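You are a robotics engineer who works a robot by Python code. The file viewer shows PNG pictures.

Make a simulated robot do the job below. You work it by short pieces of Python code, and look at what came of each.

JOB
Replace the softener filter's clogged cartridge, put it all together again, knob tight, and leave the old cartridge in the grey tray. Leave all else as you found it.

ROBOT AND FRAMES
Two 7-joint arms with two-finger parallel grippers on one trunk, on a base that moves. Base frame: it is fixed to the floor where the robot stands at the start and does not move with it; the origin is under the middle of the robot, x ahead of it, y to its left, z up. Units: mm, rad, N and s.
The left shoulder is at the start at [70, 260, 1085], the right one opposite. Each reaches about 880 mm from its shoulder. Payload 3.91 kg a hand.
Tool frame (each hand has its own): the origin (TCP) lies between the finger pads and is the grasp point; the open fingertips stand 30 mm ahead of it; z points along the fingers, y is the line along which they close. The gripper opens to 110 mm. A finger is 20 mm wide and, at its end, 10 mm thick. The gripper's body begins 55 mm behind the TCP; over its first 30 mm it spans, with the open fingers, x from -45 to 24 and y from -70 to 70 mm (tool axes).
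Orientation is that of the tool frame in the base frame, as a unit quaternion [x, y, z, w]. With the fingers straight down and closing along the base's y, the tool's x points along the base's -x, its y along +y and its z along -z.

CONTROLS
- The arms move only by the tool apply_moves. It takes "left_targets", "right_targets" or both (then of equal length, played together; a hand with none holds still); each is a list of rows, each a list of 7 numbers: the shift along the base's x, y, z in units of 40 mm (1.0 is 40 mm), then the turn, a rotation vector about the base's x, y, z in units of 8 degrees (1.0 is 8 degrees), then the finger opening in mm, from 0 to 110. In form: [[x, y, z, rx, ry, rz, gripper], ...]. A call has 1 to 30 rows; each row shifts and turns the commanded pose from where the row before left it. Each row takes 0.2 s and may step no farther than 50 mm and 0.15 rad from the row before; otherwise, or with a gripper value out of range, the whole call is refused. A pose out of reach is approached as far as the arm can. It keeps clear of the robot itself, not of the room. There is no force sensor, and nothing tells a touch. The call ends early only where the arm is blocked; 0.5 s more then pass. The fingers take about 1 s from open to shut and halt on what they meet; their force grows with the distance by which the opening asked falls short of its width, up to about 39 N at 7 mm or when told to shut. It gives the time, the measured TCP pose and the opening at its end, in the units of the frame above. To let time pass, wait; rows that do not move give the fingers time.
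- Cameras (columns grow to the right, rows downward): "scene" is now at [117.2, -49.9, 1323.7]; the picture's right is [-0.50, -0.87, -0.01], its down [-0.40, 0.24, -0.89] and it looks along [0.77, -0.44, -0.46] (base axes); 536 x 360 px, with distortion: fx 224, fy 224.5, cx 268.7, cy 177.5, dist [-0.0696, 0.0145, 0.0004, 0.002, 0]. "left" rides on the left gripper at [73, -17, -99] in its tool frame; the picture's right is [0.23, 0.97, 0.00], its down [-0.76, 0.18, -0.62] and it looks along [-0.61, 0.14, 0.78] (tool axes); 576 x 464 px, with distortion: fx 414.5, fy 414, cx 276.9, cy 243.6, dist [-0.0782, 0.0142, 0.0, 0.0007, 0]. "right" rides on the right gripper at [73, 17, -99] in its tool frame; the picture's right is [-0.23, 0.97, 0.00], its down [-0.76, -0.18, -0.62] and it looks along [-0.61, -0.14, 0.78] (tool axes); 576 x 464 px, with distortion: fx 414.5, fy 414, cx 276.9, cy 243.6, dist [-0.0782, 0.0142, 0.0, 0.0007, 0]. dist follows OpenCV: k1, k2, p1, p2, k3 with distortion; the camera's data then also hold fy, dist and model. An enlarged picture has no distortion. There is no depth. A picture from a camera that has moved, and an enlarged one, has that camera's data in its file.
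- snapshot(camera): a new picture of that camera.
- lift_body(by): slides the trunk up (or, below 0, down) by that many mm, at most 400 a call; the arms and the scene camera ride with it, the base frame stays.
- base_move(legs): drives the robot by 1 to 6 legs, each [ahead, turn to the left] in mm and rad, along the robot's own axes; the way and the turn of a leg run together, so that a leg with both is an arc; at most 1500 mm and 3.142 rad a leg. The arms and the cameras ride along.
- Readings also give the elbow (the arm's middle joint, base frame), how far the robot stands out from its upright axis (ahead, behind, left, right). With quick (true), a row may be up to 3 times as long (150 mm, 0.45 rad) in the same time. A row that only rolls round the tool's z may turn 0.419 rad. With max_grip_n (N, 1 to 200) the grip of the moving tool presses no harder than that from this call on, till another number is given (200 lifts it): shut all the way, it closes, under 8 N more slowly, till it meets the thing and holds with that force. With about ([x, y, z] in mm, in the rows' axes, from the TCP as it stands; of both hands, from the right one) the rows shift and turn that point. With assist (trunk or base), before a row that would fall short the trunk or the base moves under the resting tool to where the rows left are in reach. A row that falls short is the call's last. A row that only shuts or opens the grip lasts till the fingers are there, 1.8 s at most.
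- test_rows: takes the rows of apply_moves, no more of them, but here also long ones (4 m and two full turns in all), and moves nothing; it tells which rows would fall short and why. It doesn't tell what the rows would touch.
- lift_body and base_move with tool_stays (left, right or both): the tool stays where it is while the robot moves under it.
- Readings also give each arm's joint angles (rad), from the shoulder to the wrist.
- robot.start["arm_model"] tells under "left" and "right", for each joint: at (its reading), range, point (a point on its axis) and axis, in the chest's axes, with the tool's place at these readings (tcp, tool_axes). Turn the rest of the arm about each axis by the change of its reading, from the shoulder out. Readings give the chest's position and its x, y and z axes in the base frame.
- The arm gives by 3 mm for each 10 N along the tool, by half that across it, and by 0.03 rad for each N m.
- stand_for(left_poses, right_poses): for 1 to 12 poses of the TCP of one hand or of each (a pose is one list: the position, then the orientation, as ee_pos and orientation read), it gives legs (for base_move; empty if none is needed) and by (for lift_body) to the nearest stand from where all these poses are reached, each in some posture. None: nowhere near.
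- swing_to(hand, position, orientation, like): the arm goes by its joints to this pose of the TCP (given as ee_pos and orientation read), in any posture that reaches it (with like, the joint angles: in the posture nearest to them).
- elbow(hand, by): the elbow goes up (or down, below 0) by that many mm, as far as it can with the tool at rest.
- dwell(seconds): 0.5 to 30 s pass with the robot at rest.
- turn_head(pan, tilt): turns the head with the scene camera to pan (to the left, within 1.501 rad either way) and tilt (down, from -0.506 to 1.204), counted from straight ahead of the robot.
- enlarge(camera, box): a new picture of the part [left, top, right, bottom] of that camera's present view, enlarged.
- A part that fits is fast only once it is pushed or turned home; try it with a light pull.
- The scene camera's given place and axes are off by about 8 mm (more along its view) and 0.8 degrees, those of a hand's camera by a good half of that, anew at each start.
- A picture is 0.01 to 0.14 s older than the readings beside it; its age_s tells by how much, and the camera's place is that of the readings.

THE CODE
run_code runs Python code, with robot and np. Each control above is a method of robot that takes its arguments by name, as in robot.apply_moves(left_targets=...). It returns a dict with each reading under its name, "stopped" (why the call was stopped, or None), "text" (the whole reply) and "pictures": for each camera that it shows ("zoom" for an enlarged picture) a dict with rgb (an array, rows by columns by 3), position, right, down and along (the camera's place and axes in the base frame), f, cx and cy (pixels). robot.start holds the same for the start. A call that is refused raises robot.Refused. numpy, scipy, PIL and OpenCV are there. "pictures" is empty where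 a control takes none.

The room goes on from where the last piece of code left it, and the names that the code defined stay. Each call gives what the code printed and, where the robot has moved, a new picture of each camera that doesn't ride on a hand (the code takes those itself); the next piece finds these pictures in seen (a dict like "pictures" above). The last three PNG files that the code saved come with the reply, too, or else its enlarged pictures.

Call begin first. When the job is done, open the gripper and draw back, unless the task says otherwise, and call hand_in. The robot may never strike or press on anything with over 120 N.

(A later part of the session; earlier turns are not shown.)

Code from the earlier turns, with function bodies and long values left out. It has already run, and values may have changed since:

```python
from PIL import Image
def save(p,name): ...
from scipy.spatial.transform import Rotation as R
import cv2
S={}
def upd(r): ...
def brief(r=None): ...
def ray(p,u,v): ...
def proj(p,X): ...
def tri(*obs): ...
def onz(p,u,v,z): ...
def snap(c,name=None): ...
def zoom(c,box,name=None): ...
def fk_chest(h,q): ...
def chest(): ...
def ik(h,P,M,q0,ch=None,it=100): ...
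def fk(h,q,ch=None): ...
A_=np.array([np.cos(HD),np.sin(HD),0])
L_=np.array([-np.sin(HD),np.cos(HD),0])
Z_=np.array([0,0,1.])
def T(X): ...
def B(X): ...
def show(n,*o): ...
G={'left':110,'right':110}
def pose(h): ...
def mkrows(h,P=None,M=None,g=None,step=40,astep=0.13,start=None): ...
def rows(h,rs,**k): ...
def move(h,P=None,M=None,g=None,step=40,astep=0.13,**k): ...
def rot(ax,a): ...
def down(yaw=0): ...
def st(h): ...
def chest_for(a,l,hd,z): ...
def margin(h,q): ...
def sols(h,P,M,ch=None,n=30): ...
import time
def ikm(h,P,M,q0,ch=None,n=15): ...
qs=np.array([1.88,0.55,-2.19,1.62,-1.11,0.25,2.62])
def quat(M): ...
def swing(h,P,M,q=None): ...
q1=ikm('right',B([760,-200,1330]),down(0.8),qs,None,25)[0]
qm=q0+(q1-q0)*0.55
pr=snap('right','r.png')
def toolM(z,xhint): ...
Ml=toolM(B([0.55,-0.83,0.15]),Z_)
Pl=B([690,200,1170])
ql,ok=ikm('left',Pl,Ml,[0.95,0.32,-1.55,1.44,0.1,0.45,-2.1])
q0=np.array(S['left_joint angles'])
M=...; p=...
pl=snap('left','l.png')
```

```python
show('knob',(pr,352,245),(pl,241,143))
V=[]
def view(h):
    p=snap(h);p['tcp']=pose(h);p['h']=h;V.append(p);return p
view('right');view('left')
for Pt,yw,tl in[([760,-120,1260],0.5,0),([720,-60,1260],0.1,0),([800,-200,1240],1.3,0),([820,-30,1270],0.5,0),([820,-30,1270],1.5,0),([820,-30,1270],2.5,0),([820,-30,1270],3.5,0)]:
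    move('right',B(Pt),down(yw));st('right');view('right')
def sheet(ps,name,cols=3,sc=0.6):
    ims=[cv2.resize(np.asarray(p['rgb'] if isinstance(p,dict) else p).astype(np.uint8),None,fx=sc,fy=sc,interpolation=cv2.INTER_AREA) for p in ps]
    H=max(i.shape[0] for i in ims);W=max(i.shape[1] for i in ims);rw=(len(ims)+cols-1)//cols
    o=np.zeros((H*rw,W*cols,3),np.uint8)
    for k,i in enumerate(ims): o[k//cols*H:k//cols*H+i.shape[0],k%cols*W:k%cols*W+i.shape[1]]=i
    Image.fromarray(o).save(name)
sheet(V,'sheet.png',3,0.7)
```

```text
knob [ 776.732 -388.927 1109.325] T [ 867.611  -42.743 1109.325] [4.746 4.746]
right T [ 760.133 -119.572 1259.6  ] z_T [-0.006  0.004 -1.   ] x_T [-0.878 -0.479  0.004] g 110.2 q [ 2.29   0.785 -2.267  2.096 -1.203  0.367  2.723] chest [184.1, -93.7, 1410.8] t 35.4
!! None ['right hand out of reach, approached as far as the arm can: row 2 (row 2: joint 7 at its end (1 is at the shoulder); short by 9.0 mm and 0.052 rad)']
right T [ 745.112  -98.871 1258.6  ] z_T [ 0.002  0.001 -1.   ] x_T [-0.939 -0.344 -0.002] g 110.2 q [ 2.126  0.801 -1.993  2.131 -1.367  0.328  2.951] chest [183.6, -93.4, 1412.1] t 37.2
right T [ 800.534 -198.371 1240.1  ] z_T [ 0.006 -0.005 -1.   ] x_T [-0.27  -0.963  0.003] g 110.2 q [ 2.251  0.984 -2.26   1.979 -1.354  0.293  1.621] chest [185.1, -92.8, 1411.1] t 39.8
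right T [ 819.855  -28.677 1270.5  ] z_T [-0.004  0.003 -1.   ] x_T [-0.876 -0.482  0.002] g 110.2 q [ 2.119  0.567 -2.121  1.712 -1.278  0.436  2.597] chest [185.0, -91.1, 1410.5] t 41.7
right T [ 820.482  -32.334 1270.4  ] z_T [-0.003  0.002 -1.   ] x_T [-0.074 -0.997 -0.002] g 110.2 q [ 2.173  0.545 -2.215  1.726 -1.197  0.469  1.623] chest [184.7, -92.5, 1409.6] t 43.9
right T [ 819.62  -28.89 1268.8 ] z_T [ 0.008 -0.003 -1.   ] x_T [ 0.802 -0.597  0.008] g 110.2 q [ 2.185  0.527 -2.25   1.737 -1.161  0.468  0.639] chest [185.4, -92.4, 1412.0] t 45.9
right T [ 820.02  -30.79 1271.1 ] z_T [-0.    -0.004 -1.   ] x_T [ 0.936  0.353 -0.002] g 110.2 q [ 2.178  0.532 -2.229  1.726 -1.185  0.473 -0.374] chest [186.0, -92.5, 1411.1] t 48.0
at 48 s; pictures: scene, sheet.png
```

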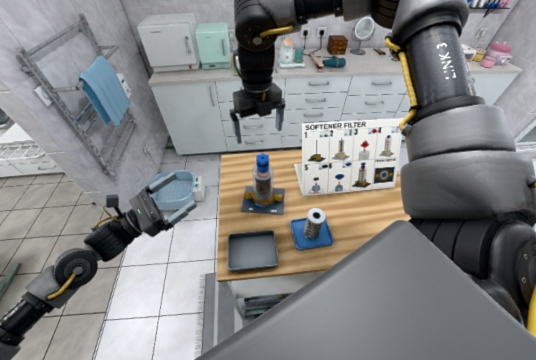

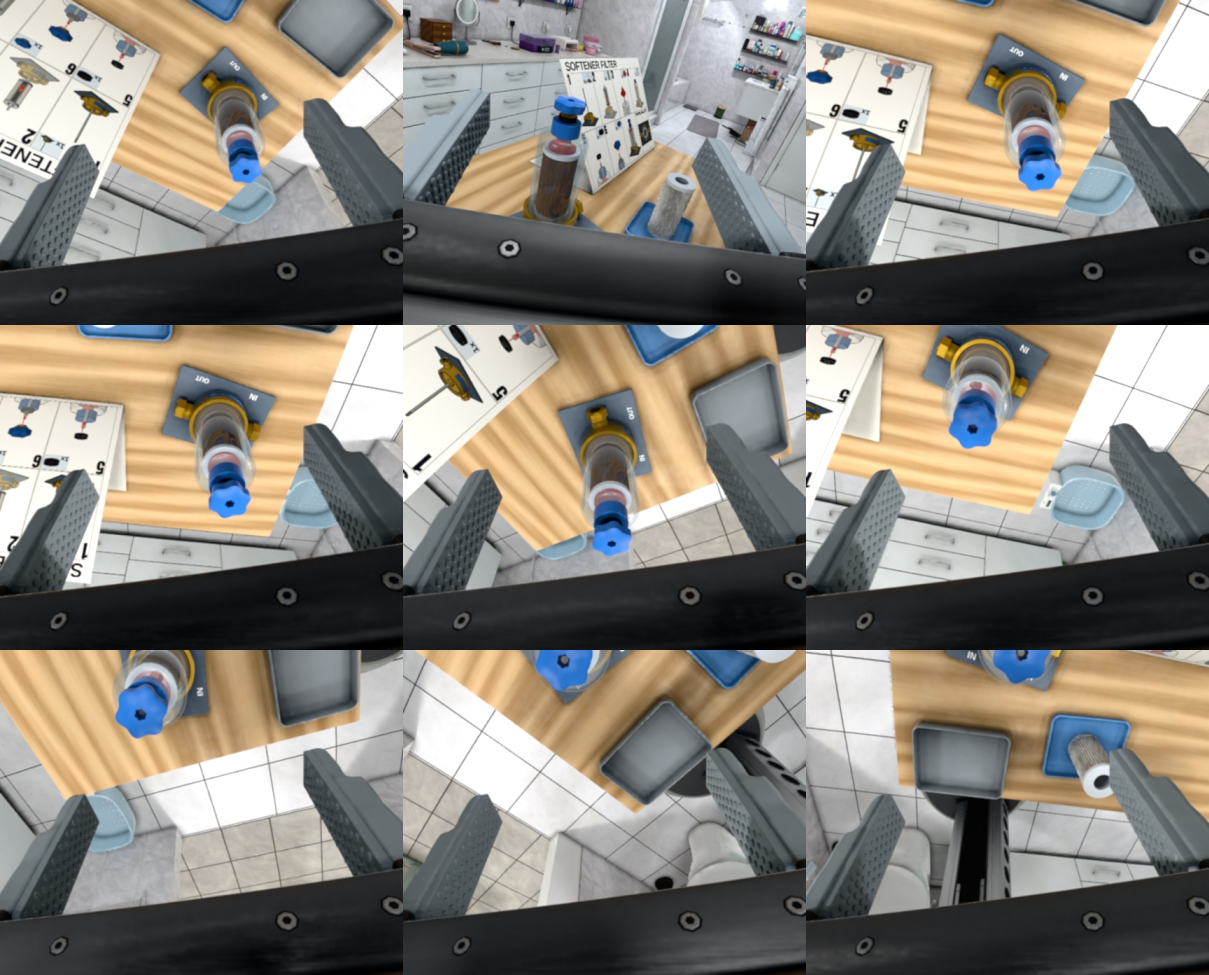

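```python
from scipy.optimize import least_squares
from scipy.sparse import lil_matrix
sift=cv2.SIFT_create(contrastThreshold=0.015,enable_precise_upscale=True) if cv2.__version__>='4.8' else cv2.SIFT_create(contrastThreshold=0.015)
print(cv2.__version__)
def handmask(h):
    m=np.full((464,576),255,np.uint8)
    poly={'right':[(0,300),(95,200),(130,198),(150,245),(110,365),(490,312),(425,190),(425,135),(470,132),(576,230),(576,464),(0,464)],
          'left':[(0,195),(90,120),(132,122),(132,190),(75,285),(450,340),(405,235),(430,188),(465,195),(576,330),(576,464),(0,464)]}[h]
    cv2.fillPoly(m,[np.array(poly,np.int32)],0);return m
def feats(p):
    if 'kp' not in p:
        g=cv2.cvtColor(np.asarray(p['rgb']).astype(np.uint8),cv2.COLOR_RGB2GRAY)
        k,d=sift.detectAndCompute(g,handmask(p['h']) if p.get('h') else None);p['kp']=np.array([x.pt for x in k]);p['de']=d
    return p['kp'],p['de']
def match(p,q,thr=0.03):
    k1,d1=feats(p);k2,d2=feats(q);out=[]
    for m,n in cv2.BFMatcher().knnMatch(d1,d2,k=2):
        if m.distance<0.75*n.distance:
            X,e=tri((p,*k1[m.queryIdx]),(q,*k2[m.trainIdx]))
            dd=(X-p['position'])@p['along']
            if dd>100 and dd<2500 and e.max()/dd<thr/2: out.append((m.queryIdx,m.trainIdx))
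    return out
def tracks(Vs):
    par={}
    def f(x):
        while par.setdefault(x,x)!=x: x=par[x]
        return x
    for i in range(len(Vs)):
        for j in range(i+1,len(Vs)):
            for a,b in match(Vs[i],Vs[j]): par[f((i,a))]=f((j,b))
    gr={}
    for x in list(par): gr.setdefault(f(x),[]).append(x)
    return [[(i,*Vs[i]['kp'][a]) for i,a in g] for g in gr.values() if len(set(i for i,a in g))==len(g) and len(g)>=2]
VR=[p for p in V if p['h']=='right']
TR=tracks(VR);print(len(TR),np.bincount([len(t) for t in TR]),np.bincount([o[0] for t in TR for o in t]))
def knobc(p):
    im=np.asarray(p['rgb']).astype(int);b=((im[...,2]>170)&(im[...,2]-im[...,0]>110)&(im[...,1]<165)).astype(np.uint8)
    u,v=proj(p,B([867,-42,1110]));n,lab,stt,cen=cv2.connectedComponentsWithStats(1-b,connectivity=4)
    c=[(np.hypot(*(cen[i]-[u,v])),cen[i],stt[i,4]) for i in range(1,n) if 25<stt[i,4]<700];c.sort(key=lambda x:x[0]);return c[0]
for p in VR: print(knobc(p))
```

```text
4.12.0
554 [  0   0 376 119  37  20   2] [270 267 257 164 154 119  86  52]
(np.float64(5.995297589722258), array([351.   , 245.255]), np.int32(55))
(np.float64(7.323668812453465), array([334.135, 252.124]), np.int32(89))
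(np.float64(7.114011005659751), array([327.685, 255.348]), np.int32(89))
(np.float64(6.441757267732769), array([297.767, 312.329]), np.int32(73))
(np.float64(5.7145413847944875), array([237.653, 147.853]), np.int32(170))
(np.float64(8.925989896306621), array([200.127,  92.005]), np.int32(213))
(np.float64(8.866853636174362), array([228.923,  15.448]), np.int32(297))
(np.float64(13.903445353600587), array([307.683,   6.749]), np.int32(271))
at 48 s; pictures: none, as the robot has not moved
```

```python
def cam_from(p,he,dp=None):
    P,M=p['tcp'];Cm=np.stack([p['right'],p['down'],p['along']],1);Rc=M.T@Cm;tc=M.T@(np.array(p['position'])-P)
    if dp is not None: P=P+dp[:3];M=R.from_rotvec(dp[3:]).as_matrix()@M
    Rc=R.from_rotvec(he[3:]).as_matrix()@Rc;tc=tc+he[:3];Cm=M@Rc
    q={k:v for k,v in p.items()};q.update(position=P+M@tc,right=Cm[:,0],down=Cm[:,1],along=Cm[:,2]);return q
def bundle(Vs,TR,he0=None,sp=0.7,sr=0.003,fixX=None):
    hs=['right','left'];nv=len(Vs)
    X0=np.array([tri(*[(Vs[i],u,v) for i,u,v in t])[0] for t in TR])
    ob=np.array([(i,j,u,v) for j,t in enumerate(TR) for i,u,v in t]);vi=ob[:,0].astype(int);pj=ob[:,1].astype(int)
    def unpack(x): return x[:12].reshape(2,6)*[1,1,1,.003,.003,.003],x[12:12+6*nv].reshape(nv,6)*[1,1,1,.003,.003,.003],x[12+6*nv:].reshape(-1,3)
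    def res(x,raw=False):
        he,dp,X=unpack(x);r=np.zeros((len(ob),2))
        for i,p in enumerate(Vs):
            m=vi==i
            if m.any(): r[m]=proj(cam_from(p,he[hs.index(p['h'])],dp[i]),X[pj[m]]).reshape(-1,2)-ob[m,2:]
        if raw: return r
        n=np.linalg.norm(r,axis=1,keepdims=True)/0.5;r=r/0.5*np.sqrt(np.log1p(n**2+1e-12)/(n**2+1e-12))
        return np.r_[r.ravel(),(he/[4,4,4,.008,.008,.008]).ravel(),(dp/[sp,sp,sp,sr,sr,sr]).ravel()]
    x=np.r_[np.zeros(12+6*nv),X0.ravel()]
    import scipy.sparse as sp_, scipy.sparse.linalg as sl
    Sp=lil_matrix((2*len(ob)+12+6*nv,len(x)),dtype=int)
    for k,(i,j) in enumerate(zip(vi,pj)):
        a=6*hs.index(Vs[i]['h'])
        Sp[2*k:2*k+2,a:a+6]=1;Sp[2*k:2*k+2,12+6*i:18+6*i]=1;Sp[2*k:2*k+2,12+6*nv+3*j:15+6*nv+3*j]=1
    for k in range(12+6*nv): Sp[2*len(ob)+k,k]=1
    from scipy.optimize._numdiff import approx_derivative,group_columns
    grp=group_columns(Sp);lam=1e-2;r=res(x);c=r@r
    for it in range(120):
        J=approx_derivative(res,x,method='2-point',abs_step=1e-4,sparsity=(Sp,grp)).tocsc();H=(J.T@J).tocsc();g=J.T@r
        for _ in range(8):
            dx=-sl.spsolve(H+lam*sp_.identity(len(x),format='csc'),g);r2=res(x+dx)
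            if r2@r2<c: break
            lam*=5
        dc=c-r2@r2
        if dc<=0: break
        x=x+dx;r=r2;c=r@r;lam=max(lam/4,1e-6)
        if dc<1e-2: break
    Hi=sl.splu((H+1e-6*sp_.identity(len(x))).tocsc()).solve(np.eye(len(x),12))[:12]
    print('it',it,'cost',c,'sd',(np.sqrt(np.diag(Hi)).reshape(2,6)*[1,1,1,3,3,3]).round(2))
    he,dp,X=unpack(x);rr=np.linalg.norm(res(x,True),axis=1)
    print('median px',np.median(rr),'he',he[:,:3],he[:,3:]*1000,'dp rms',np.sqrt((dp**2).mean(0))*[1,1,1,1e3,1e3,1e3])
    err=np.array([rr[pj==j].max() for j in range(len(TR))])
    return he,dp,X,err
TRk=[[(i,*knobc(p)[1]) for i,p in enumerate(VR[:7])]]
t0=time.time();he,dp,X,err=bundle(VR,TRk+TR);print(time.time()-t0)
print('knob',T(X[0]),err[0])
XT=T(X);m=(err<0.8)&(XT[:,2]>800)&(XT[:,2]<900)&(np.array([len(t) for t in TRk+TR])>=3);print(XT[m].round(1))
```

```text
it 86 cost 1023.9749404585186 sd [[0.7  0.59 3.98 1.34 1.68 3.82]
 [4.   4.   4.   8.   8.   8.  ]]
median px 0.15951685851535463 he [[ 3.677  0.857 -0.119]
 [ 0.     0.     0.   ]] [[ 2.454  6.473 -9.765]
 [ 0.     0.     0.   ]] dp rms [0.419 0.529 0.677 1.534 0.887 1.296]
4.815993070602417
knob [ 866.521  -42.1   1110.503] 0.34281255640449704
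[[ 885.5 -378.6  897.1]
 [ 879.  -384.9  886.5]
 [ 882.2 -380.6  891.3]
 [ 882.2 -380.6  891.3]
 [ 886.2 -352.   895.6]
 [ 880.5 -349.9  889.6]
 [ 874.4 -346.4  876.9]
 [ 872.3 -315.4  874.5]
 [ 876.9 -294.2  884. ]
 [ 884.1 -284.4  895.7]
 [ 879.8 -284.   888.8]
 [ 884.2 -275.7  896.2]
 [ 875.1 -277.1  881.9]
 [ 883.4 -269.   897.8]
 [ 882.9 -263.7  894.1]
 [ 882.6 -253.6  896. ]
 [ 875.2 -252.4  881.2]
 [ 871.5 -250.1  877.3]
 [ 877.  -232.3  882.7]
 [ 871.4 -234.2  876. ]
 [ 872.7 -230.9  877.3]
 [ 869.2 -154.3  867.1]
 [ 811.7  -74.   870.2]
 [ 806.8  -71.   870.2]
 [ 823.5   13.7  870.1]
 [ 826.3   45.1  861.8]
 [ 883.8 -260.8  896.2]
 [ 812.1 -137.8  866.7]
 [ 820.     9.5  870.8]
 [ 871.  -215.4  875.7]
 [ 803.8  -87.9  870. ]
 [ 785.7   48.9  859.2]
 [ 879.4 -245.6  889. ]
 [1042.9 -201.6  860.3]
 [1009.2 -200.5  866.4]
 [1002.6 -195.8  864.3]
 [ 837.3 -104.   878.9]
 [ 840.  -101.1  888.6]
 [ 840.  -101.1  888.6]
 [ 806.8  -85.7  870.3]
 [ 806.8  -85.7  870.3]
 [ 802.3  -84.5  870. ]
 [ 801.7  -72.7  870.1]
 [ 826.6   13.6  869.9]
 [ 830.4   15.3  870. ]
 [ 818.2   13.6  868.4]
 [ 827.4   18.3  869.8]
 [ 886.5 -259.   896.9]
 [ 873.  -236.6  880.1]
 [ 875.9 -235.4  884.4]
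 [ 876.7 -238.5  885.6]
 [ 825.4    7.9  870.1]
 [ 818.2   17.9  868.8]
 [ 821.8   19.2  870.4]
 [ 627.   135.2  857.3]]
at 48 s; pictures: none, as the robot has not moved
```

```python
for Pt,yw,ax,tl in[([850,-30,1240],2.5,A_,0.0),([840,-30,1240],1.6,A_,0.35),([820,-130,1240],1.2,A_,-0.3),([770,-100,1230],0.8,L_,0.35),([800,-100,1230],0.8,L_,-0.3),([680,-300,1200],0.9,L_,0.0),([760,-200,1300],0.9,L_,0.0)]:
    move('right',B(Pt),rot(ax,tl)@down(yw));st('right');view('right')
def lookM(h,cam,target,up=Z_,roll=0,pix=(288,170)):
    # tool pose that puts the camera at cam with target at the pixel pix
    p=[v for v in V if v['h']==h][0];P,M=p['tcp'];Cm=M.T@np.stack([p['right'],p['down'],p['along']],1);tc=M.T@(np.array(p['position'])-P)
    d=np.array(target,float)-cam;d/=np.linalg.norm(d);r=np.cross(d,up);r/=np.linalg.norm(r);W=np.stack([r,np.cross(d,r),d],1)
    dc=np.array([(pix[0]-p['cx'])/p['f'],(pix[1]-p['cy'])/p['f'],1]);dc/=np.linalg.norm(dc);rc=np.cross([0,1,0],dc);rc/=np.linalg.norm(rc);Wc=np.stack([rc,np.cross(dc,rc),dc],1)
    Mn=rot(d,roll)@W@Wc.T@Cm.T
    return cam-Mn@tc,Mn
for cam,tg,ro in[([640,170,1250],[860,-120,960],0),([600,60,1200],[880,-150,950],0.4),([580,100,1330],[860,-150,930],-0.3),([680,230,1150],[866,-80,980],0.2)]:
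    P,M=lookM('left',B(cam),B(tg),roll=ro);print(T(P));move('left',P,M);st('left');view('left')
sheet(V[9:],'sheet.png',4,0.55)
```

```text
right T [ 850.24   -29.933 1240.9  ] z_T [ 0.003  0.008 -1.   ] x_T [ 0.798 -0.602 -0.002] g 110.2 q [ 2.049  0.546 -2.157  1.592 -1.241  0.408  0.515] chest [185.9, -92.5, 1410.6] t 50.0
right T [ 840.798  -29.831 1237.9  ] z_T [ 0.004  0.347 -0.938] x_T [ 0.031 -0.938 -0.346] g 110.2 q [ 1.95   0.833 -1.937  1.761 -1.089  0.304  1.415] chest [184.6, -91.3, 1410.5] t 52.2
right T [ 819.326 -129.662 1240.3  ] z_T [-0.001 -0.29  -0.957] x_T [-0.363 -0.892  0.27 ] g 110.2 q [ 2.166  0.557 -2.358  1.787 -1.361  0.396  1.833] chest [185.5, -92.3, 1410.7] t 53.8
right T [ 769.529  -99.478 1231.2  ] z_T [-0.346 -0.003 -0.938] x_T [-0.654 -0.717  0.243] g 110.2 q [ 2.093  0.702 -2.234  1.763 -1.265  0.688  2.178] chest [183.1, -92.2, 1410.0] t 55.5
right T [ 799.68  -100.946 1227.2  ] z_T [ 0.298  0.005 -0.955] x_T [-0.663 -0.718 -0.211] g 110.2 q [ 2.159  0.754 -2.206  2.154 -1.227 -0.044  2.524] chest [184.0, -91.4, 1413.2] t 57.1
!! None ['right hand out of reach, approached as far as the arm can: row 6 (row 6: joint 3, 4, 5 at its end (1 is at the shoulder); short by 27.0 mm and 0.035 rad)']
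right T [ 694.311 -275.988 1203.7  ] z_T [ 0.03  -0.003 -1.   ] x_T [-0.628 -0.778 -0.017] g 110.2 q [ 2.56   1.283 -2.543  2.424 -1.395  0.14   2.157] chest [183.6, -92.8, 1411.9] t 59.6
right T [ 760.77  -202.122 1300.4  ] z_T [ 0.004 -0.002 -1.   ] x_T [-0.625 -0.781 -0.001] g 110.2 q [ 2.515  0.963 -2.365  2.121 -1.358  0.442  2.121] chest [183.5, -92.8, 1411.5] t 61.7
[ 693.194  105.47  1159.177]
left T [ 693.606  106.822 1158.7  ] z_T [ 0.618 -0.767 -0.174] x_T [-0.09  -0.289  0.953] g 109.8 q [ 0.904  0.382 -1.368  1.82  -0.208 -0.147 -2.405] chest [184.6, -91.8, 1412.0] t 63.1
[ 678.174   14.492 1115.973]
left T [ 676.242   15.03  1117.1  ] z_T [ 0.681 -0.718 -0.147] x_T [-0.306 -0.46   0.833] g 109.8 q [ 0.757  0.201 -1.482  1.775  0.028 -0.326 -2.916] chest [184.2, -93.2, 1410.9] t 64.1
[ 630.265   51.933 1227.992]
left T [ 631.278   51.606 1227.3  ] z_T [ 0.801 -0.497 -0.334] x_T [ 0.261 -0.212  0.942] g 109.8 q [ 0.986  0.201 -1.354  2.234 -0.447 -1.082 -1.78 ] chest [184.3, -92.3, 1410.3] t 66.5
[ 738.925  145.551 1081.891]
left T [ 740.038  144.545 1082.8  ] z_T [ 0.458 -0.887  0.051] x_T [-0.388 -0.148  0.91 ] g 109.8 q [ 0.88   0.255 -1.452  1.192 -0.075  0.646 -2.684] chest [184.2, -92.8, 1411.7] t 69.2
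at 69 s; pictures: scene, sheet.png
```

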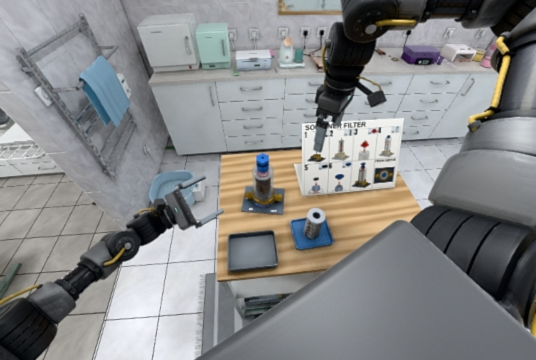

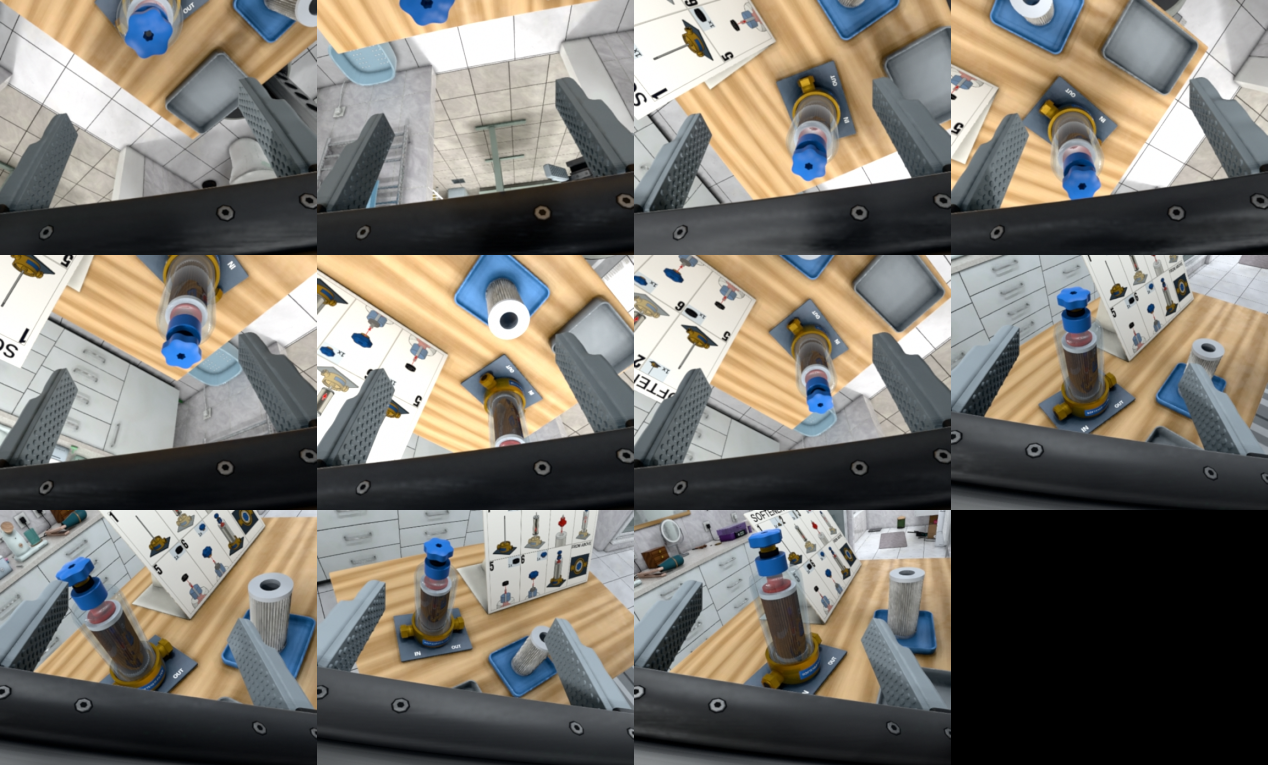

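```python
TR=tracks(V);print(len(TR),np.bincount([o[0] for t in TR for o in t]))
print('cross',sum(len(set(V[o[0]]['h'] for o in t))==2 for t in TR))
kk=[]
for i,p in enumerate(V):
    try:
        d,c,a=knobc(p)
        if d<14 and c[1]>14 and p['h']=='right': kk.append((i,*c))
    except Exception as e: pass
print([k[0] for k in kk])
t0=time.time();he,dp,X,err=bundle(V,[kk]+TR);print(time.time()-t0)
print('knob',T(X[0]),err[0]);HE={'right':he[0],'left':he[1]}
def cal(p,h):
    p=dict(p);p['tcp']=p.get('tcp') or pose(h);p['h']=h;return cam_from(p,HE[h])
def csnap(h,name=None): return cal(snap(h,name),h)
def zoomat(h,X,half=48,name=None):
    p=snap(h); 
    if h!='scene': p=cal(p,h)
    u,v=proj(p,X);W,H=(536,360) if h=='scene' else (576,464);hv=half*H/W
    u=np.clip(u,half,W-half);v=np.clip(v,hv,H-hv)
    z=zoom(h,[u-half,v-hv,u+half,v+hv],name)
    return z if h=='scene' else cal(z,h)
z1=zoomat('left',B([866,-42,1075]),60,'z1.png');z2=zoomat('left',B([866,-42,960]),130,'z2.png')
print({k:v for k,v in z1.items() if k!='rgb'})
```

```text
1683 [414 301 302 276 223 190 158 199  75 207 171 206 168 178 172 391 301 283
 282 314]
cross 210
[0, 2, 3, 4, 5, 6, 7, 9, 11, 12, 13, 15]
it 62 cost 4850.769761820973 sd [[0.46 0.39 0.96 1.06 1.14 2.02]
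 [1.01 0.85 0.91 2.22 2.11 1.88]]
median px 0.19599892931847585 he [[ 3.874  0.913  2.141]
 [ 0.626 -1.158 -2.36 ]] [[  2.374   5.886 -12.136]
 [  0.504   4.43    2.698]] dp rms [0.38  0.476 0.493 1.262 1.053 0.695]
71.18736672401428
knob [ 866.311  -42.014 1108.166] 0.5016296269765821
{'position': array([ 714.147,  -62.945, 1152.325]), 'right': array([-0.978, -0.066, -0.196]), 'down': array([ 0.121,  0.588, -0.8  ]), 'along': array([ 0.168, -0.806, -0.567]), 'f': 1882.2, 'cx': 432.2, 'cy': 961.7, 'age_s': 0.03, 'tcp': (array([ 735.5, -166.1, 1082.8]), array([[-0.414, -0.908,  0.062],
       [ 0.021, -0.077, -0.997],
       [ 0.91 , -0.412,  0.051]])), 'h': 'left'}
at 69 s; pictures: z1.png, z2.png
```

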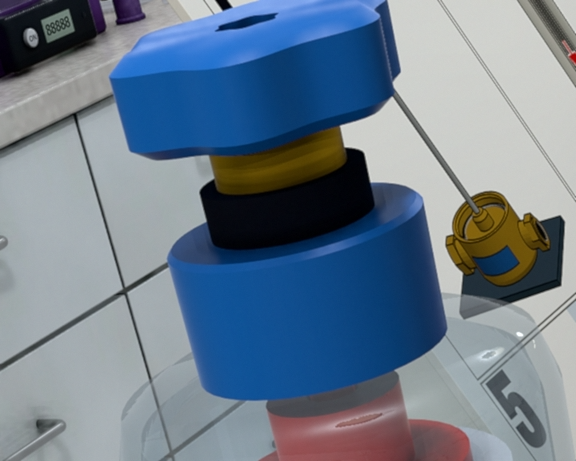

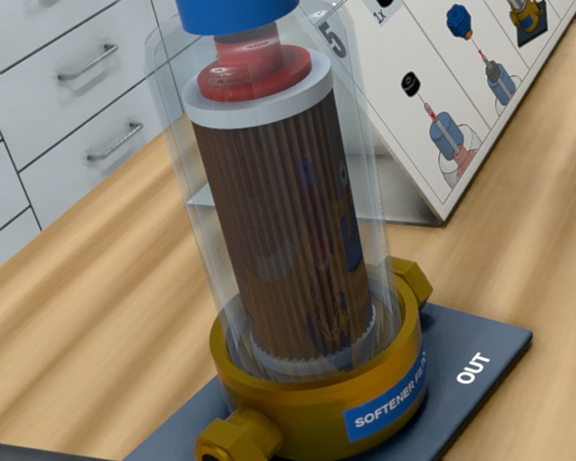

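```python
AX=X[0].copy();print(AX)
def rect(p,C,hw,z0,z1,s=8,name=None,grid=10,circ=()):
    C=np.array(C,float);d=C-p['position'];d[2]=0;d/=np.linalg.norm(d);r=np.cross(d,Z_)
    xs=np.arange(-hw,hw,1/s);zs=np.arange(z1,z0,-1/s);XX,ZZ=np.meshgrid(xs,zs)
    W=np.stack([C[0]+XX*r[0],C[1]+XX*r[1],ZZ],-1).reshape(-1,3);uv=proj(p,W).reshape(*XX.shape,2).astype(np.float32)
    im=cv2.remap(np.asarray(p['rgb']).astype(np.uint8),uv[...,0],uv[...,1],cv2.INTER_CUBIC)
    im=(255*(im/255.)**0.7).astype(np.uint8);o=im.copy()
    for x in np.arange(-(hw//grid)*grid,hw,grid):
        u=int((x+hw)*s);cv2.line(o,(u,0),(u,len(zs)),(255,0,0) if x==0 else (255,255,0),1)
    for z in np.arange(np.ceil(z0/grid)*grid,z1,grid):
        v=int((z1-z)*s);cv2.line(o,(0,v),(len(xs),v),(255,255,0),1)
    im=cv2.addWeighted(o,0.45,im,0.55,0)
    for z in np.arange(np.ceil(z0/grid)*grid,z1,grid): cv2.putText(im,str(int(z)),(2,int((z1-z)*s)-2),0,0.4,(255,0,0),1)
    for x in np.arange(-(hw//grid)*grid,hw,grid): cv2.putText(im,str(int(x)),(int((x+hw)*s)+2,12),0,0.4,(255,0,0),1)
    if name: Image.fromarray(im).save(name)
    return im
print('right dir T',T(np.cross((AX-z1['position'])*[1,1,0]/np.linalg.norm((AX-z1['position'])[:2]),Z_)))
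z1=zoomat('left',B([866,-42,1070]),80)
rect(z1,AX,50,1010,1125,8,'m1.png');rect(z2,AX,70,850,1060,5,'m2.png');
```

```text
[ 775.835 -387.735 1108.166]
right dir T [-0.824 -0.567  0.   ]
at 69 s; pictures: m1.png, m2.png
```

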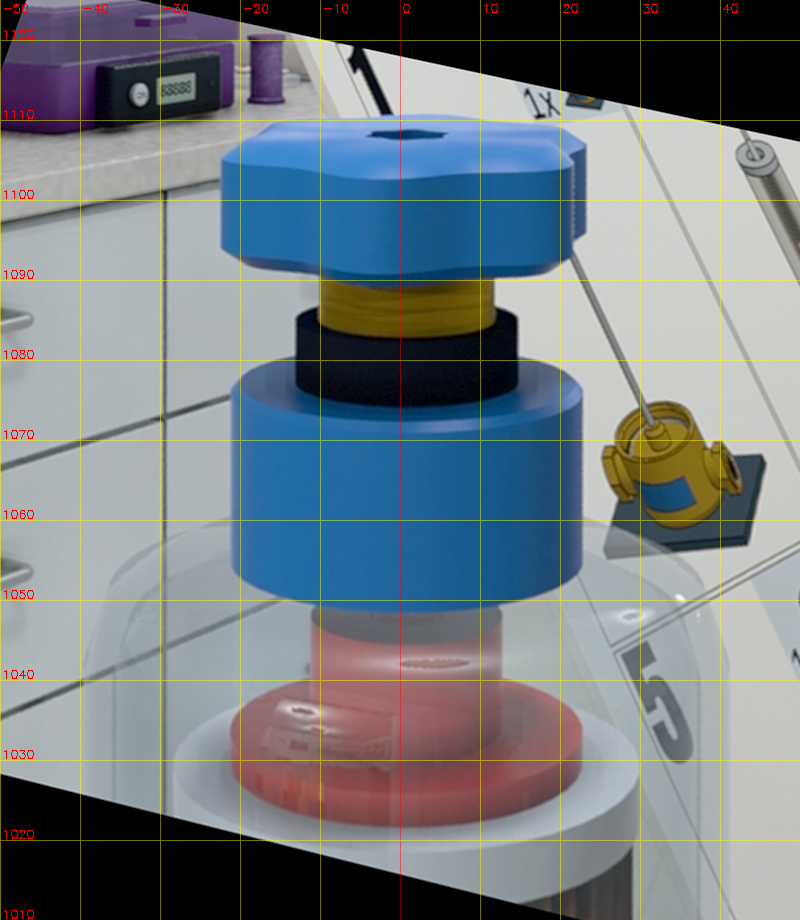

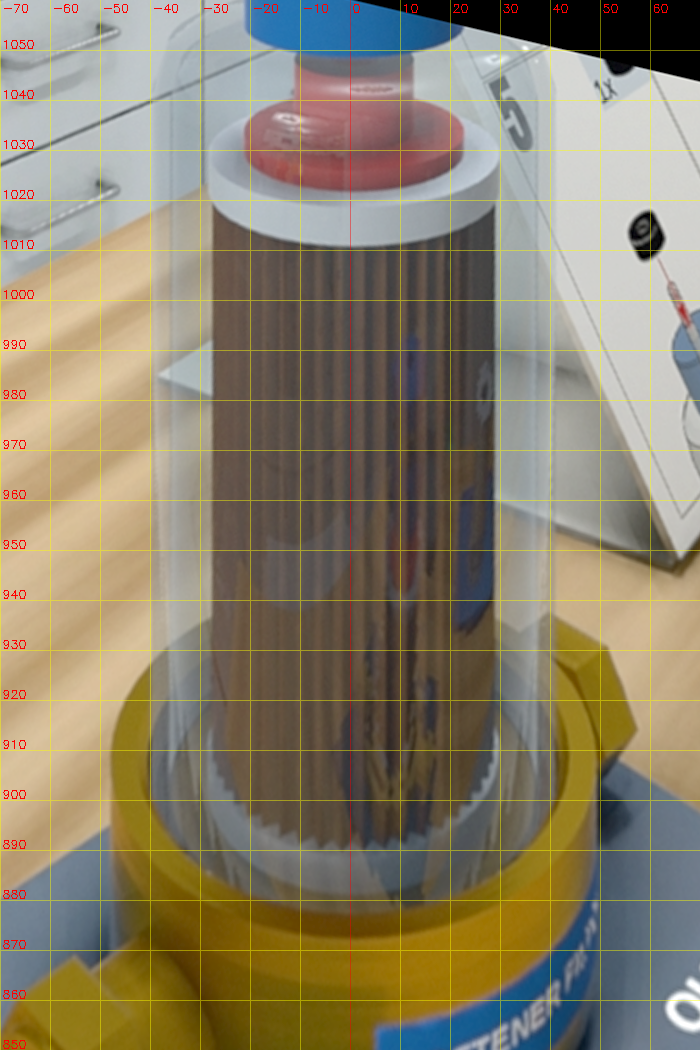

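```python
move('right',[AX[0],AX[1],1200],down(0.6));st('right')
move('right',[AX[0],AX[1],1165],down(0.6));st('right')
def blob_hole(z,X):
    im=np.asarray(z['rgb']).astype(int);b=((im[...,2]>150)&(im[...,2]-im[...,0]>100)).astype(np.uint8)
    u,v=proj(z,X);n,lab,stt,cen=cv2.connectedComponentsWithStats(1-b,connectivity=4)
    c=[(np.hypot(*(cen[i]-[u,v])),cen[i],stt[i,4]) for i in range(1,n) if 200<stt[i,4]<30000];c.sort(key=lambda x:x[0]);return c[0]
for k in range(8):
    if k<4: rows('right',[[0,0,0,0,0,0,110]])
    else: rows('right',[[0.25,0,0,0,0,0,110],[-0.25,0,0,0,0,0,110]])
    z=zoomat('right',AX,80);d,c,a=blob_hole(z,AX);P,M=pose('right');W=onz(z,*c,AX[2])
    print(P,R.from_matrix(M@down(0.6).T).as_rotvec()*1e3,'knob in tool',M.T@(W-P),'W',W)
def topview(p,C,hw,s=8,name=None,grid=10,yaw=0):
    xs=np.arange(-hw,hw,1/s);XX,YY=np.meshgrid(xs,xs);a=rot(Z_,yaw)@A_;l=rot(Z_,yaw)@L_
    W=np.array(C)[None,None]-XX[...,None]*l-YY[...,None]*a;uv=proj(p,W.reshape(-1,3)).reshape(*XX.shape,2).astype(np.float32)
    im=cv2.remap(np.asarray(p['rgb']).astype(np.uint8),uv[...,0],uv[...,1],cv2.INTER_CUBIC);raw=im.copy();o=im.copy()
    for x in np.arange(-(hw//grid)*grid,hw,grid):
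        u=int((x+hw)*s);c=(255,0,0) if x==0 else (255,255,0);cv2.line(o,(u,0),(u,len(xs)),c,1);cv2.line(o,(0,u),(len(xs),u),c,1)
    im=cv2.addWeighted(o,0.45,im,0.55,0)
    if name: Image.fromarray(im).save(name)
    return raw
topview(z,AX,32,10,'t.png');pr=csnap('right','r.png')
```

```text
right T [ 866.778  -36.961 1202.7  ] z_T [-0.006  0.003 -1.   ] x_T [-0.821 -0.571  0.003] g 110.2 q [ 2.     0.539 -2.238  1.538 -1.154  0.4    2.37 ] chest [184.6, -91.5, 1410.8] t 71.3
right T [ 865.712  -43.223 1164.1  ] z_T [ 0.005  0.007 -1.   ] x_T [-0.827 -0.562 -0.008] g 110.2 q [ 1.901  0.567 -2.192  1.541 -1.143  0.298  2.372] chest [185.1, -91.8, 1412.9] t 72.8
Traceback (most recent call last):
  File "code24", line 11, in <module>
    z=zoomat('right',AX,80);d,c,a=blob_hole(z,AX);P,M=pose('right');W=onz(z,*c,AX[2])
                                  ~~~~~~~~~^^^^^^
  File "code24", line 7, in blob_hole
    c=[(np.hypot(*(cen[i]-[u,v])),cen[i],stt[i,4]) for i in range(1,n) if 200<stt[i,4]<30000];c.sort(key=lambda x:x[0]);return c[0]
                                                                                                                               ~^^^
IndexError: list index out of range
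at 74 s; pictures: scene, 094_zoom.png
```

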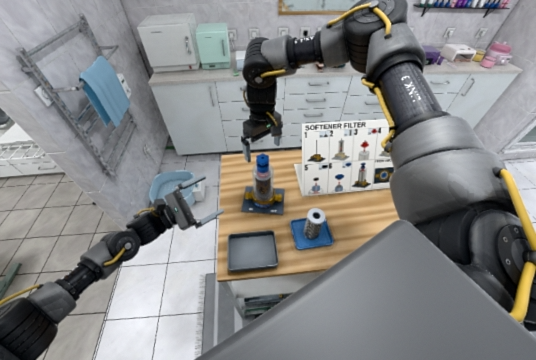

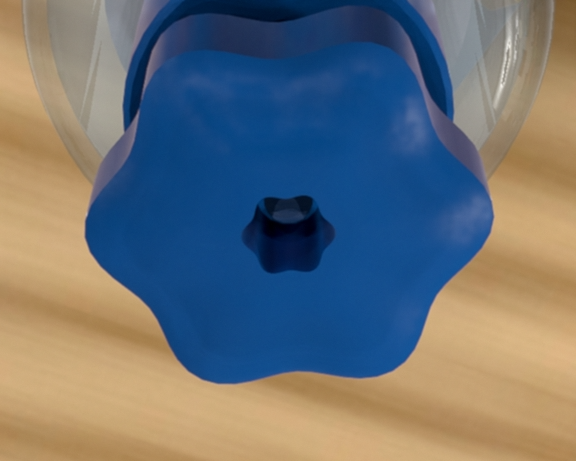

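```python
def blob_hole(z,X):
    im=np.asarray(z['rgb']).astype(int);bl=cv2.GaussianBlur(im[...,2].astype(np.float32),(0,0),1)
    u,v=proj(z,X);u=int(u);v=int(v);ref=np.median(bl[max(0,v-90):v+90,max(0,u-90):u+90])
    n,lab,stt,cen=cv2.connectedComponentsWithStats((bl<0.78*ref).astype(np.uint8),connectivity=4)
    c=[(np.hypot(*(cen[i]-[u,v])),cen[i],stt[i,4]) for i in range(1,n) if 200<stt[i,4]<30000];c.sort(key=lambda x:x[0]);return c[0]
for k in range(8):
    if k<4: rows('right',[[0,0,0,0,0,0,110]])
    else: rows('right',[[0.25,0,0,0,0,0,110],[-0.25,0,0,0,0,0,110]])
    z=zoomat('right',AX,80);d,c,a=blob_hole(z,AX);P,M=pose('right');W=onz(z,*c,AX[2])
    print(P,R.from_matrix(M@down(0.6).T).as_rotvec()*1e3,'knob in tool',M.T@(W-P),'W',W,S['t'])
def topview(p,C,hw,s=8,name=None,grid=10,yaw=0):
    xs=np.arange(-hw,hw,1/s);XX,YY=np.meshgrid(xs,xs);a=rot(Z_,yaw)@A_;l=rot(Z_,yaw)@L_
    W=np.array(C)[None,None]-XX[...,None]*l-YY[...,None]*a;uv=proj(p,W.reshape(-1,3)).reshape(*XX.shape,2).astype(np.float32)
    im=cv2.remap(np.asarray(p['rgb']).astype(np.uint8),uv[...,0],uv[...,1],cv2.INTER_CUBIC);raw=im.copy();o=im.copy()
    for x in np.arange(-(hw//grid)*grid,hw,grid):
        u=int((x+hw)*s);c=(255,0,0) if x==0 else (255,255,0);cv2.line(o,(u,0),(u,len(xs)),c,1);cv2.line(o,(0,u),(len(xs),u),c,1)
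    im=cv2.addWeighted(o,0.45,im,0.55,0)
    if name: Image.fromarray(im).save(name)
    return raw
topview(z,AX,32,10,'t.png');pr=csnap('right','r.png')
```

```text
[ 774.6 -388.8 1164.9] [ 2.73  -7.78  -2.775] knob in tool [-0.66   0.567 56.742] W [ 775.588 -387.968 1108.166] 74.0
[ 774.8 -388.9 1164.8] [ 2.73  -7.78  -2.775] knob in tool [-0.486  0.703 56.641] W [ 775.592 -387.967 1108.166] 74.3
[ 774.7 -388.8 1164.9] [ 2.73  -7.78  -2.775] knob in tool [-0.573  0.513 56.742] W [ 775.612 -388.038 1108.166] 74.6
[ 774.8 -388.8 1164.8] [ 2.73  -7.78  -2.775] knob in tool [-0.388  0.585 56.64 ] W [ 775.516 -388.    1108.166] 74.9
[ 774.8 -389.8 1164. ] [ 2.73  -7.78  -2.775] knob in tool [-0.693  2.12  55.845] W [ 775.532 -387.438 1108.166] 76.0
[ 774.5 -390.3 1163.7] [ 2.73  -7.78  -2.775] knob in tool [-1.019  2.506 55.548] W [ 775.481 -387.5   1108.166] 77.0
[ 774.1 -391.1 1162.9] [ 2.73  -7.78  -2.775] knob in tool [-1.632  2.55  54.753] W [ 775.669 -388.148 1108.166] 78.0
[ 774.5 -390.7 1163.4] [ 2.73  -7.78  -2.775] knob in tool [-1.649  1.91  55.252] W [ 776.205 -388.373 1108.166] 79.0
at 79 s; pictures: scene, t.png, r.png
```

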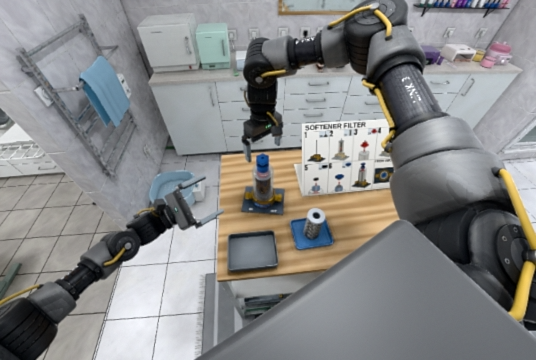

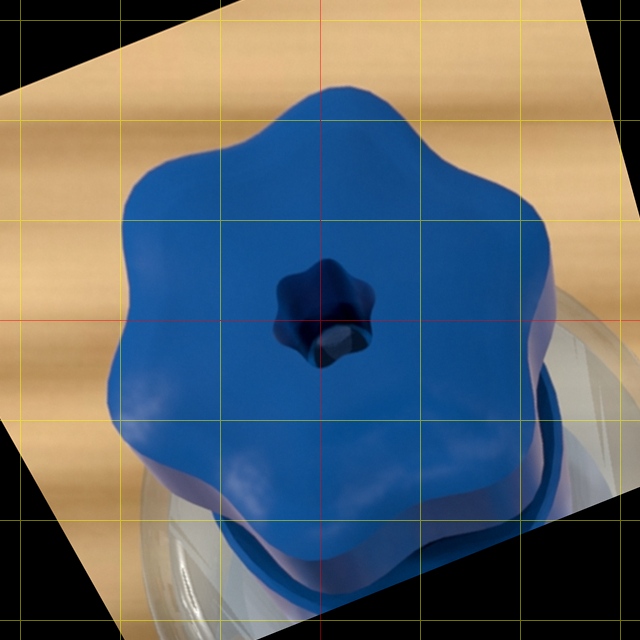

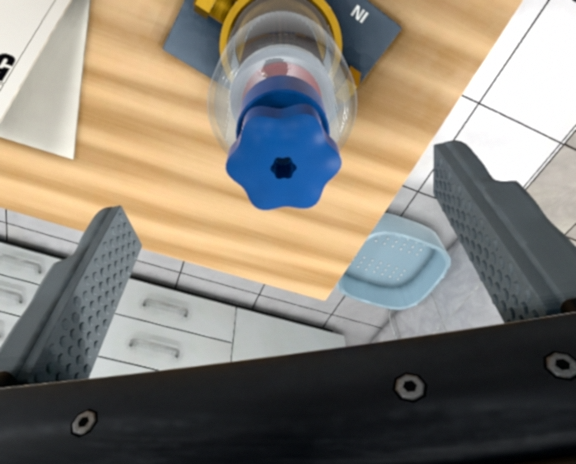

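```python
def perr(h,P,M):
    p,m=pose(h);return np.array(P)-p,R.from_matrix(M@m.T).as_rotvec()
def goto(h,P,M=None,g=None,tol=0.5,atol=0.004,n=5,step=40,astep=0.13,v=False,**k):
    if M is None: M=pose(h)[1]
    P=np.array(P,float)
    r=move(h,P,M,g,step,astep,**k)
    for i in range(n):
        if r['stopped']: break
        e,w=perr(h,P,M)
        if v: print('  e',e,w*1e3)
        if np.linalg.norm(e)<tol and np.linalg.norm(w)<atol: break
        if np.linalg.norm(e)>12: print('far off',e);break
        r=rows(h,mkrows(h,P,M)+[[0,0,0,0,0,0,G[h]]])
    e,w=perr(h,P,M)
    if v or np.linalg.norm(e)>2*tol or np.linalg.norm(w)>2*atol: print('end e',e,w*1e3)
    return r
AX=np.array([775.7,-387.9,1108.2])
def ax(z): return np.array([AX[0],AX[1],z])
YK=np.radians(55)
goto('right',ax(1150),down(YK),g=70,v=True);st('right')
P,M=lookM('left',B([700,190,1150]),ax(1100),pix=(288,190));print(T(P));move('left',P,M);st('left')
zl=zoomat('left',ax(1110),90,'z1.png');rect(zl,AX,60,1060,1170,6,'m1.png');pr=csnap('right','r.png')
```

```text
e [-1.3  0.6 -0.1] [ 6.852 -2.237 -3.705]
  e [ 0.6 -0.1  0.3] [-3.313 -3.002  4.536]
  e [-0.6 -0.7 -0.9] [ 4.392 -0.85   2.073]
  e [-0.3 -0.8  1.7] [-4.078  7.165  4.536]
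  e [ 1.5  1.2 -1.4] [-1.388 -2.464 -8.097]
end e [ 0.3 -0.4  0. ] [0.    0.    4.536]
right T [ 865.817  -41.974 1150.   ] z_T [ 0.  0. -1.] x_T [-0.577 -0.817  0.   ] g 69.8 q [ 1.869  0.564 -2.178  1.529 -1.147  0.279  2.007] chest [184.7, -93.2, 1409.7] t 83.3
[ 771.782   95.54  1115.834]
left T [ 772.431   95.328 1116.   ] z_T [ 0.56  -0.745  0.362] x_T [-0.399  0.14   0.906] g 109.8 q [ 0.709  0.052 -1.253  1.052  0.098  0.716 -2.588] chest [185.1, -93.3, 1410.0] t 84.6
at 85 s; pictures: scene, z1.png, m1.png, r.png
```

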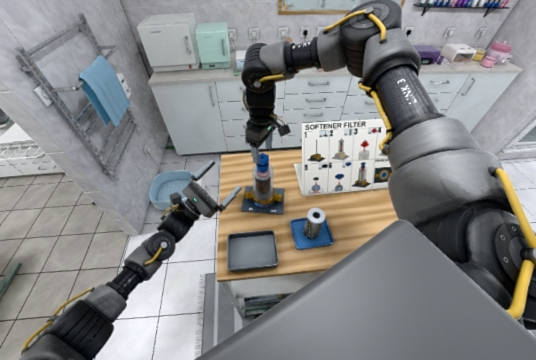

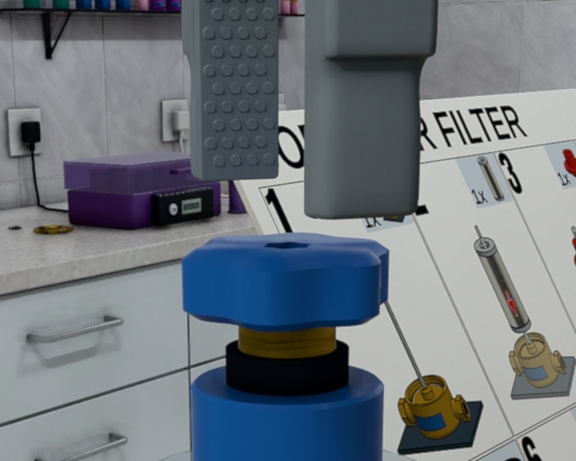

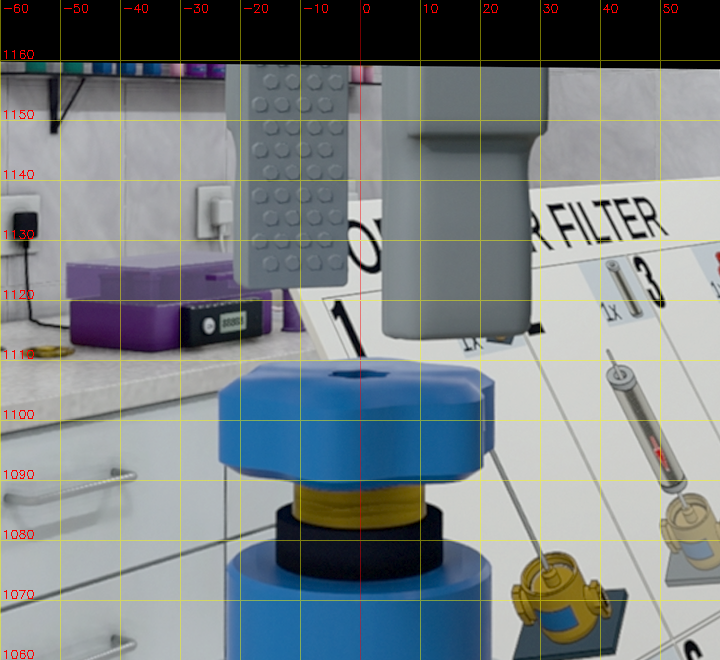

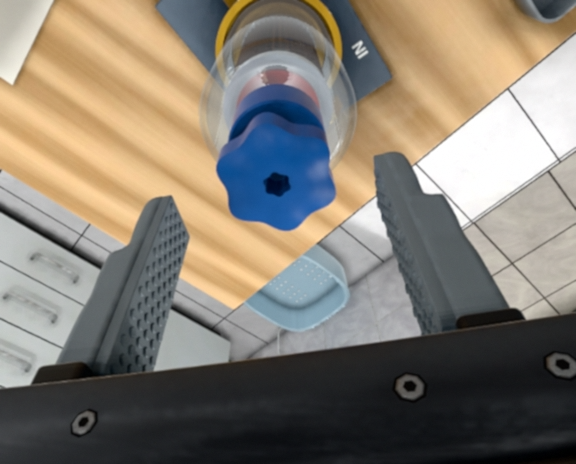

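```python
def knob_tool():
    z=zoomat('right',AX,80);d,c,a=blob_hole(z,AX);P,M=pose('right');W=onz(z,*c,AX[2]);return P,M,W
P0,M0,W0=knob_tool();prev=W0-P0;pp=P0
print(W0)
for d in[(1,0),(1,0),(-1,0),(-1,0),(0,1),(0,1),(0,-1),(0,-1),(0.4,0),(0.4,0),(-0.4,0),(-0.4,0)]:
    rows('right',[[d[0]/40,d[1]/40,0,0,0,0,70],[0,0,0,0,0,0,70]])
    P,M,W=knob_tool();print(d,'cam step',(prev-(W-P))[:2],'read step',P-pp,'W',W[:2],R.from_matrix(M@down(YK).T).as_rotvec()*1e3);prev=W-P;pp=P
```

```text
[ 775.611 -387.347 1108.2  ]
(1, 0) cam step [1.542 0.447] read step [ 0.8 -0.3  0.4] W [ 774.869 -388.094] [ 0.     0.    -4.536]
(1, 0) cam step [-0.91  -0.849] read step [-0.1 -0.6 -0.1] W [ 775.678 -387.845] [ 0.     0.    -4.536]
(-1, 0) cam step [-1.312  0.845] read step [-1.2  0.7 -0.2] W [ 775.791 -387.99 ] [ 0.     0.    -4.536]
(-1, 0) cam step [0.381 0.574] read step [ 0.2  0.4 -0.2] W [ 775.61  -388.164] [-1.927 -0.538 -2.073]
(0, 1) cam step [-0.57  -0.029] read step [-0.5  0.  -0.2] W [ 775.68  -388.134] [-1.927 -0.538 -2.073]
(0, 1) cam step [ 1.932 -0.538] read step [1.8 0.5 0.1] W [ 775.548 -387.097] [-1.927 -0.538 -2.073]
(0, -1) cam step [-2.142 -0.058] read step [-2.3 -0.5  0.5] W [ 775.389 -387.539] [ 0.     0.    -2.073]
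(0, -1) cam step [-0.544  0.238] read step [ 0.5 -0.5 -0.1] W [ 776.433 -388.277] [ 0.     0.    -2.073]
(0.4, 0) cam step [ 2.207 -1.688] read step [0.6 0.  0.1] W [ 774.826 -386.589] [ 0.     0.    -2.073]
(0.4, 0) cam step [0.268 2.036] read step [ 1.1 -0.4 -0.4] W [ 775.658 -389.025] [-3.313 -3.002 -4.536]
(-0.4, 0) cam step [-1.256 -0.709] read step [-0.7 -0.5  1.5] W [ 776.213 -388.817] [ 0.538 -1.927 -2.073]
(-0.4, 0) cam step [-0.549 -1.208] read step [-0.2  1.1 -1.6] W [ 776.563 -386.509] [-1.389 -2.465 -2.073]
at 91 s; pictures: scene, 164_zoom.png, 167_zoom.png, 170_zoom.png
```

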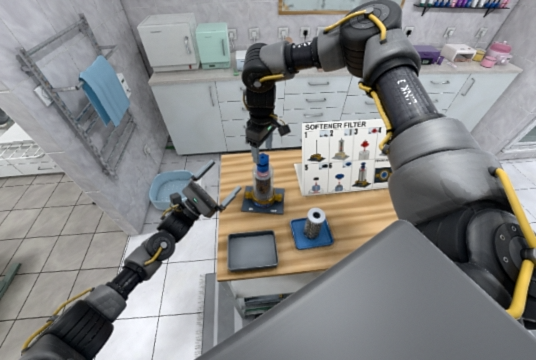

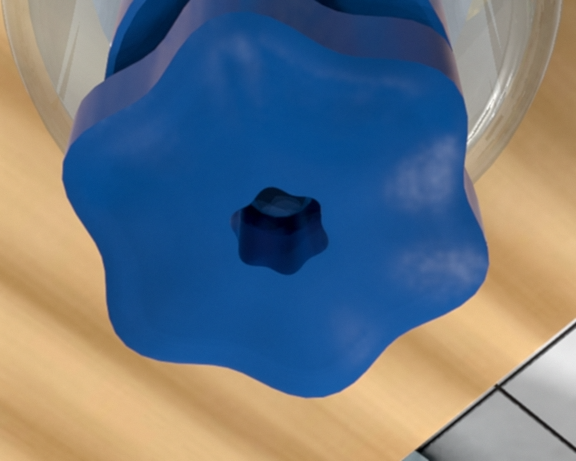

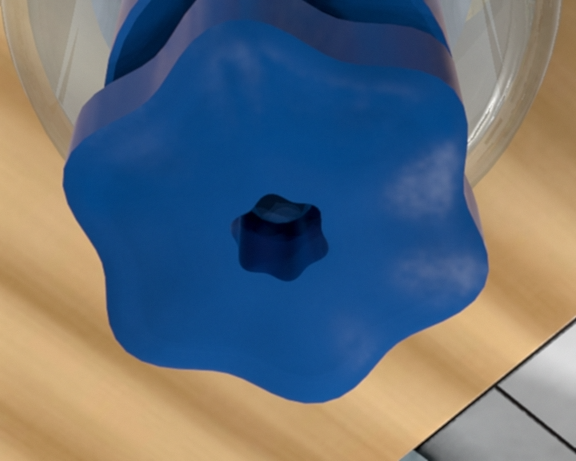

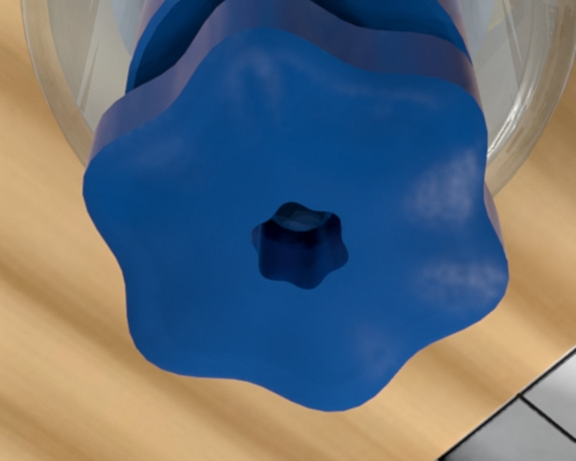

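```python
def goto(h,P,M=None,g=None,tol=0.9,atol=0.006,n=4,step=40,astep=0.13,v=False,**k):
    if M is None: M=pose(h)[1]
    P=np.array(P,float)
    r=move(h,P,M,g,step,astep,**k)
    for i in range(n):
        if r['stopped']: break
        e,w=perr(h,P,M)
        if v: print('  e',e,w*1e3)
        if np.linalg.norm(e)<tol and np.linalg.norm(w)<atol: break
        if np.linalg.norm(e)>12: print('far off',e);break
        gn=0.8 if np.linalg.norm(e)>2.5 else 0.55
        r=rows(h,[list(gn*e/40)+list(0.6*w/np.radians(8))+[G[h]],[0,0,0,0,0,0,G[h]]])
    e,w=perr(h,P,M)
    if v or np.linalg.norm(e)>2*tol or np.linalg.norm(w)>2*atol: print('end e',e,w*1e3)
    return r
def grip(h,g,**k):
    G[h]=g;return rows(h,[[0,0,0,0,0,0,g]],**k)
def yawof(h='right'):
    x=T(pose(h)[1][:,0]);return np.arctan2(-x[1],-x[0])
def turn(a,dz=0,st_=0.2):
    n=max(1,int(np.ceil(abs(a)/st_)));return rows('right',[[0,0,dz/n/40,0,0,a/n/np.radians(8),G['right']]]*n)
sc0=zoom('scene',[223,145,303,225],None)
goto('right',ax(1122),down(YK),step=15,v=True)
grip('right',0);st('right')
l0=csnap('left')
turn(np.radians(30),0.2,0.1);st('right');print(np.degrees(yawof()))
sc1=zoom('scene',[223,145,303,225],None);zl=zoomat('left',ax(1100),90,'z1.png');pr=csnap('right','r.png')
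sheet([sc0,sc1],'sheet.png',2,1)
```

```text
e [-2.8  2.2  1.2] [1.927 0.538 2.073]
  e [ 1.4 -1.4 -1. ] [1.926 0.538 4.536]
  e [ 2.  -1.  -1.5] [-1.388 -2.464 -8.097]
  e [0.2 0.1 0.1] [ 5.469 -4.704  2.073]
end e [-1.   0.4 -0.3] [-4.931  2.777  2.073]
right T [ 866.703  -41.256 1122.   ] z_T [ 0.  0. -1.] x_T [-0.574 -0.819  0.   ] g 45.0 q [ 1.806  0.562 -2.173  1.504 -1.119  0.243  1.993] chest [183.6, -92.4, 1410.5] t 95.1
right T [ 866.835  -41.307 1122.   ] z_T [ 0.  0. -1.] x_T [-0.092 -0.996  0.   ] g 45.0 q [ 1.806  0.56  -2.183  1.504 -1.107  0.243  1.477] chest [184.8, -92.6, 1411.8] t 96.8
84.70302858431761
at 97 s; pictures: scene, z1.png, r.png, sheet.png
```

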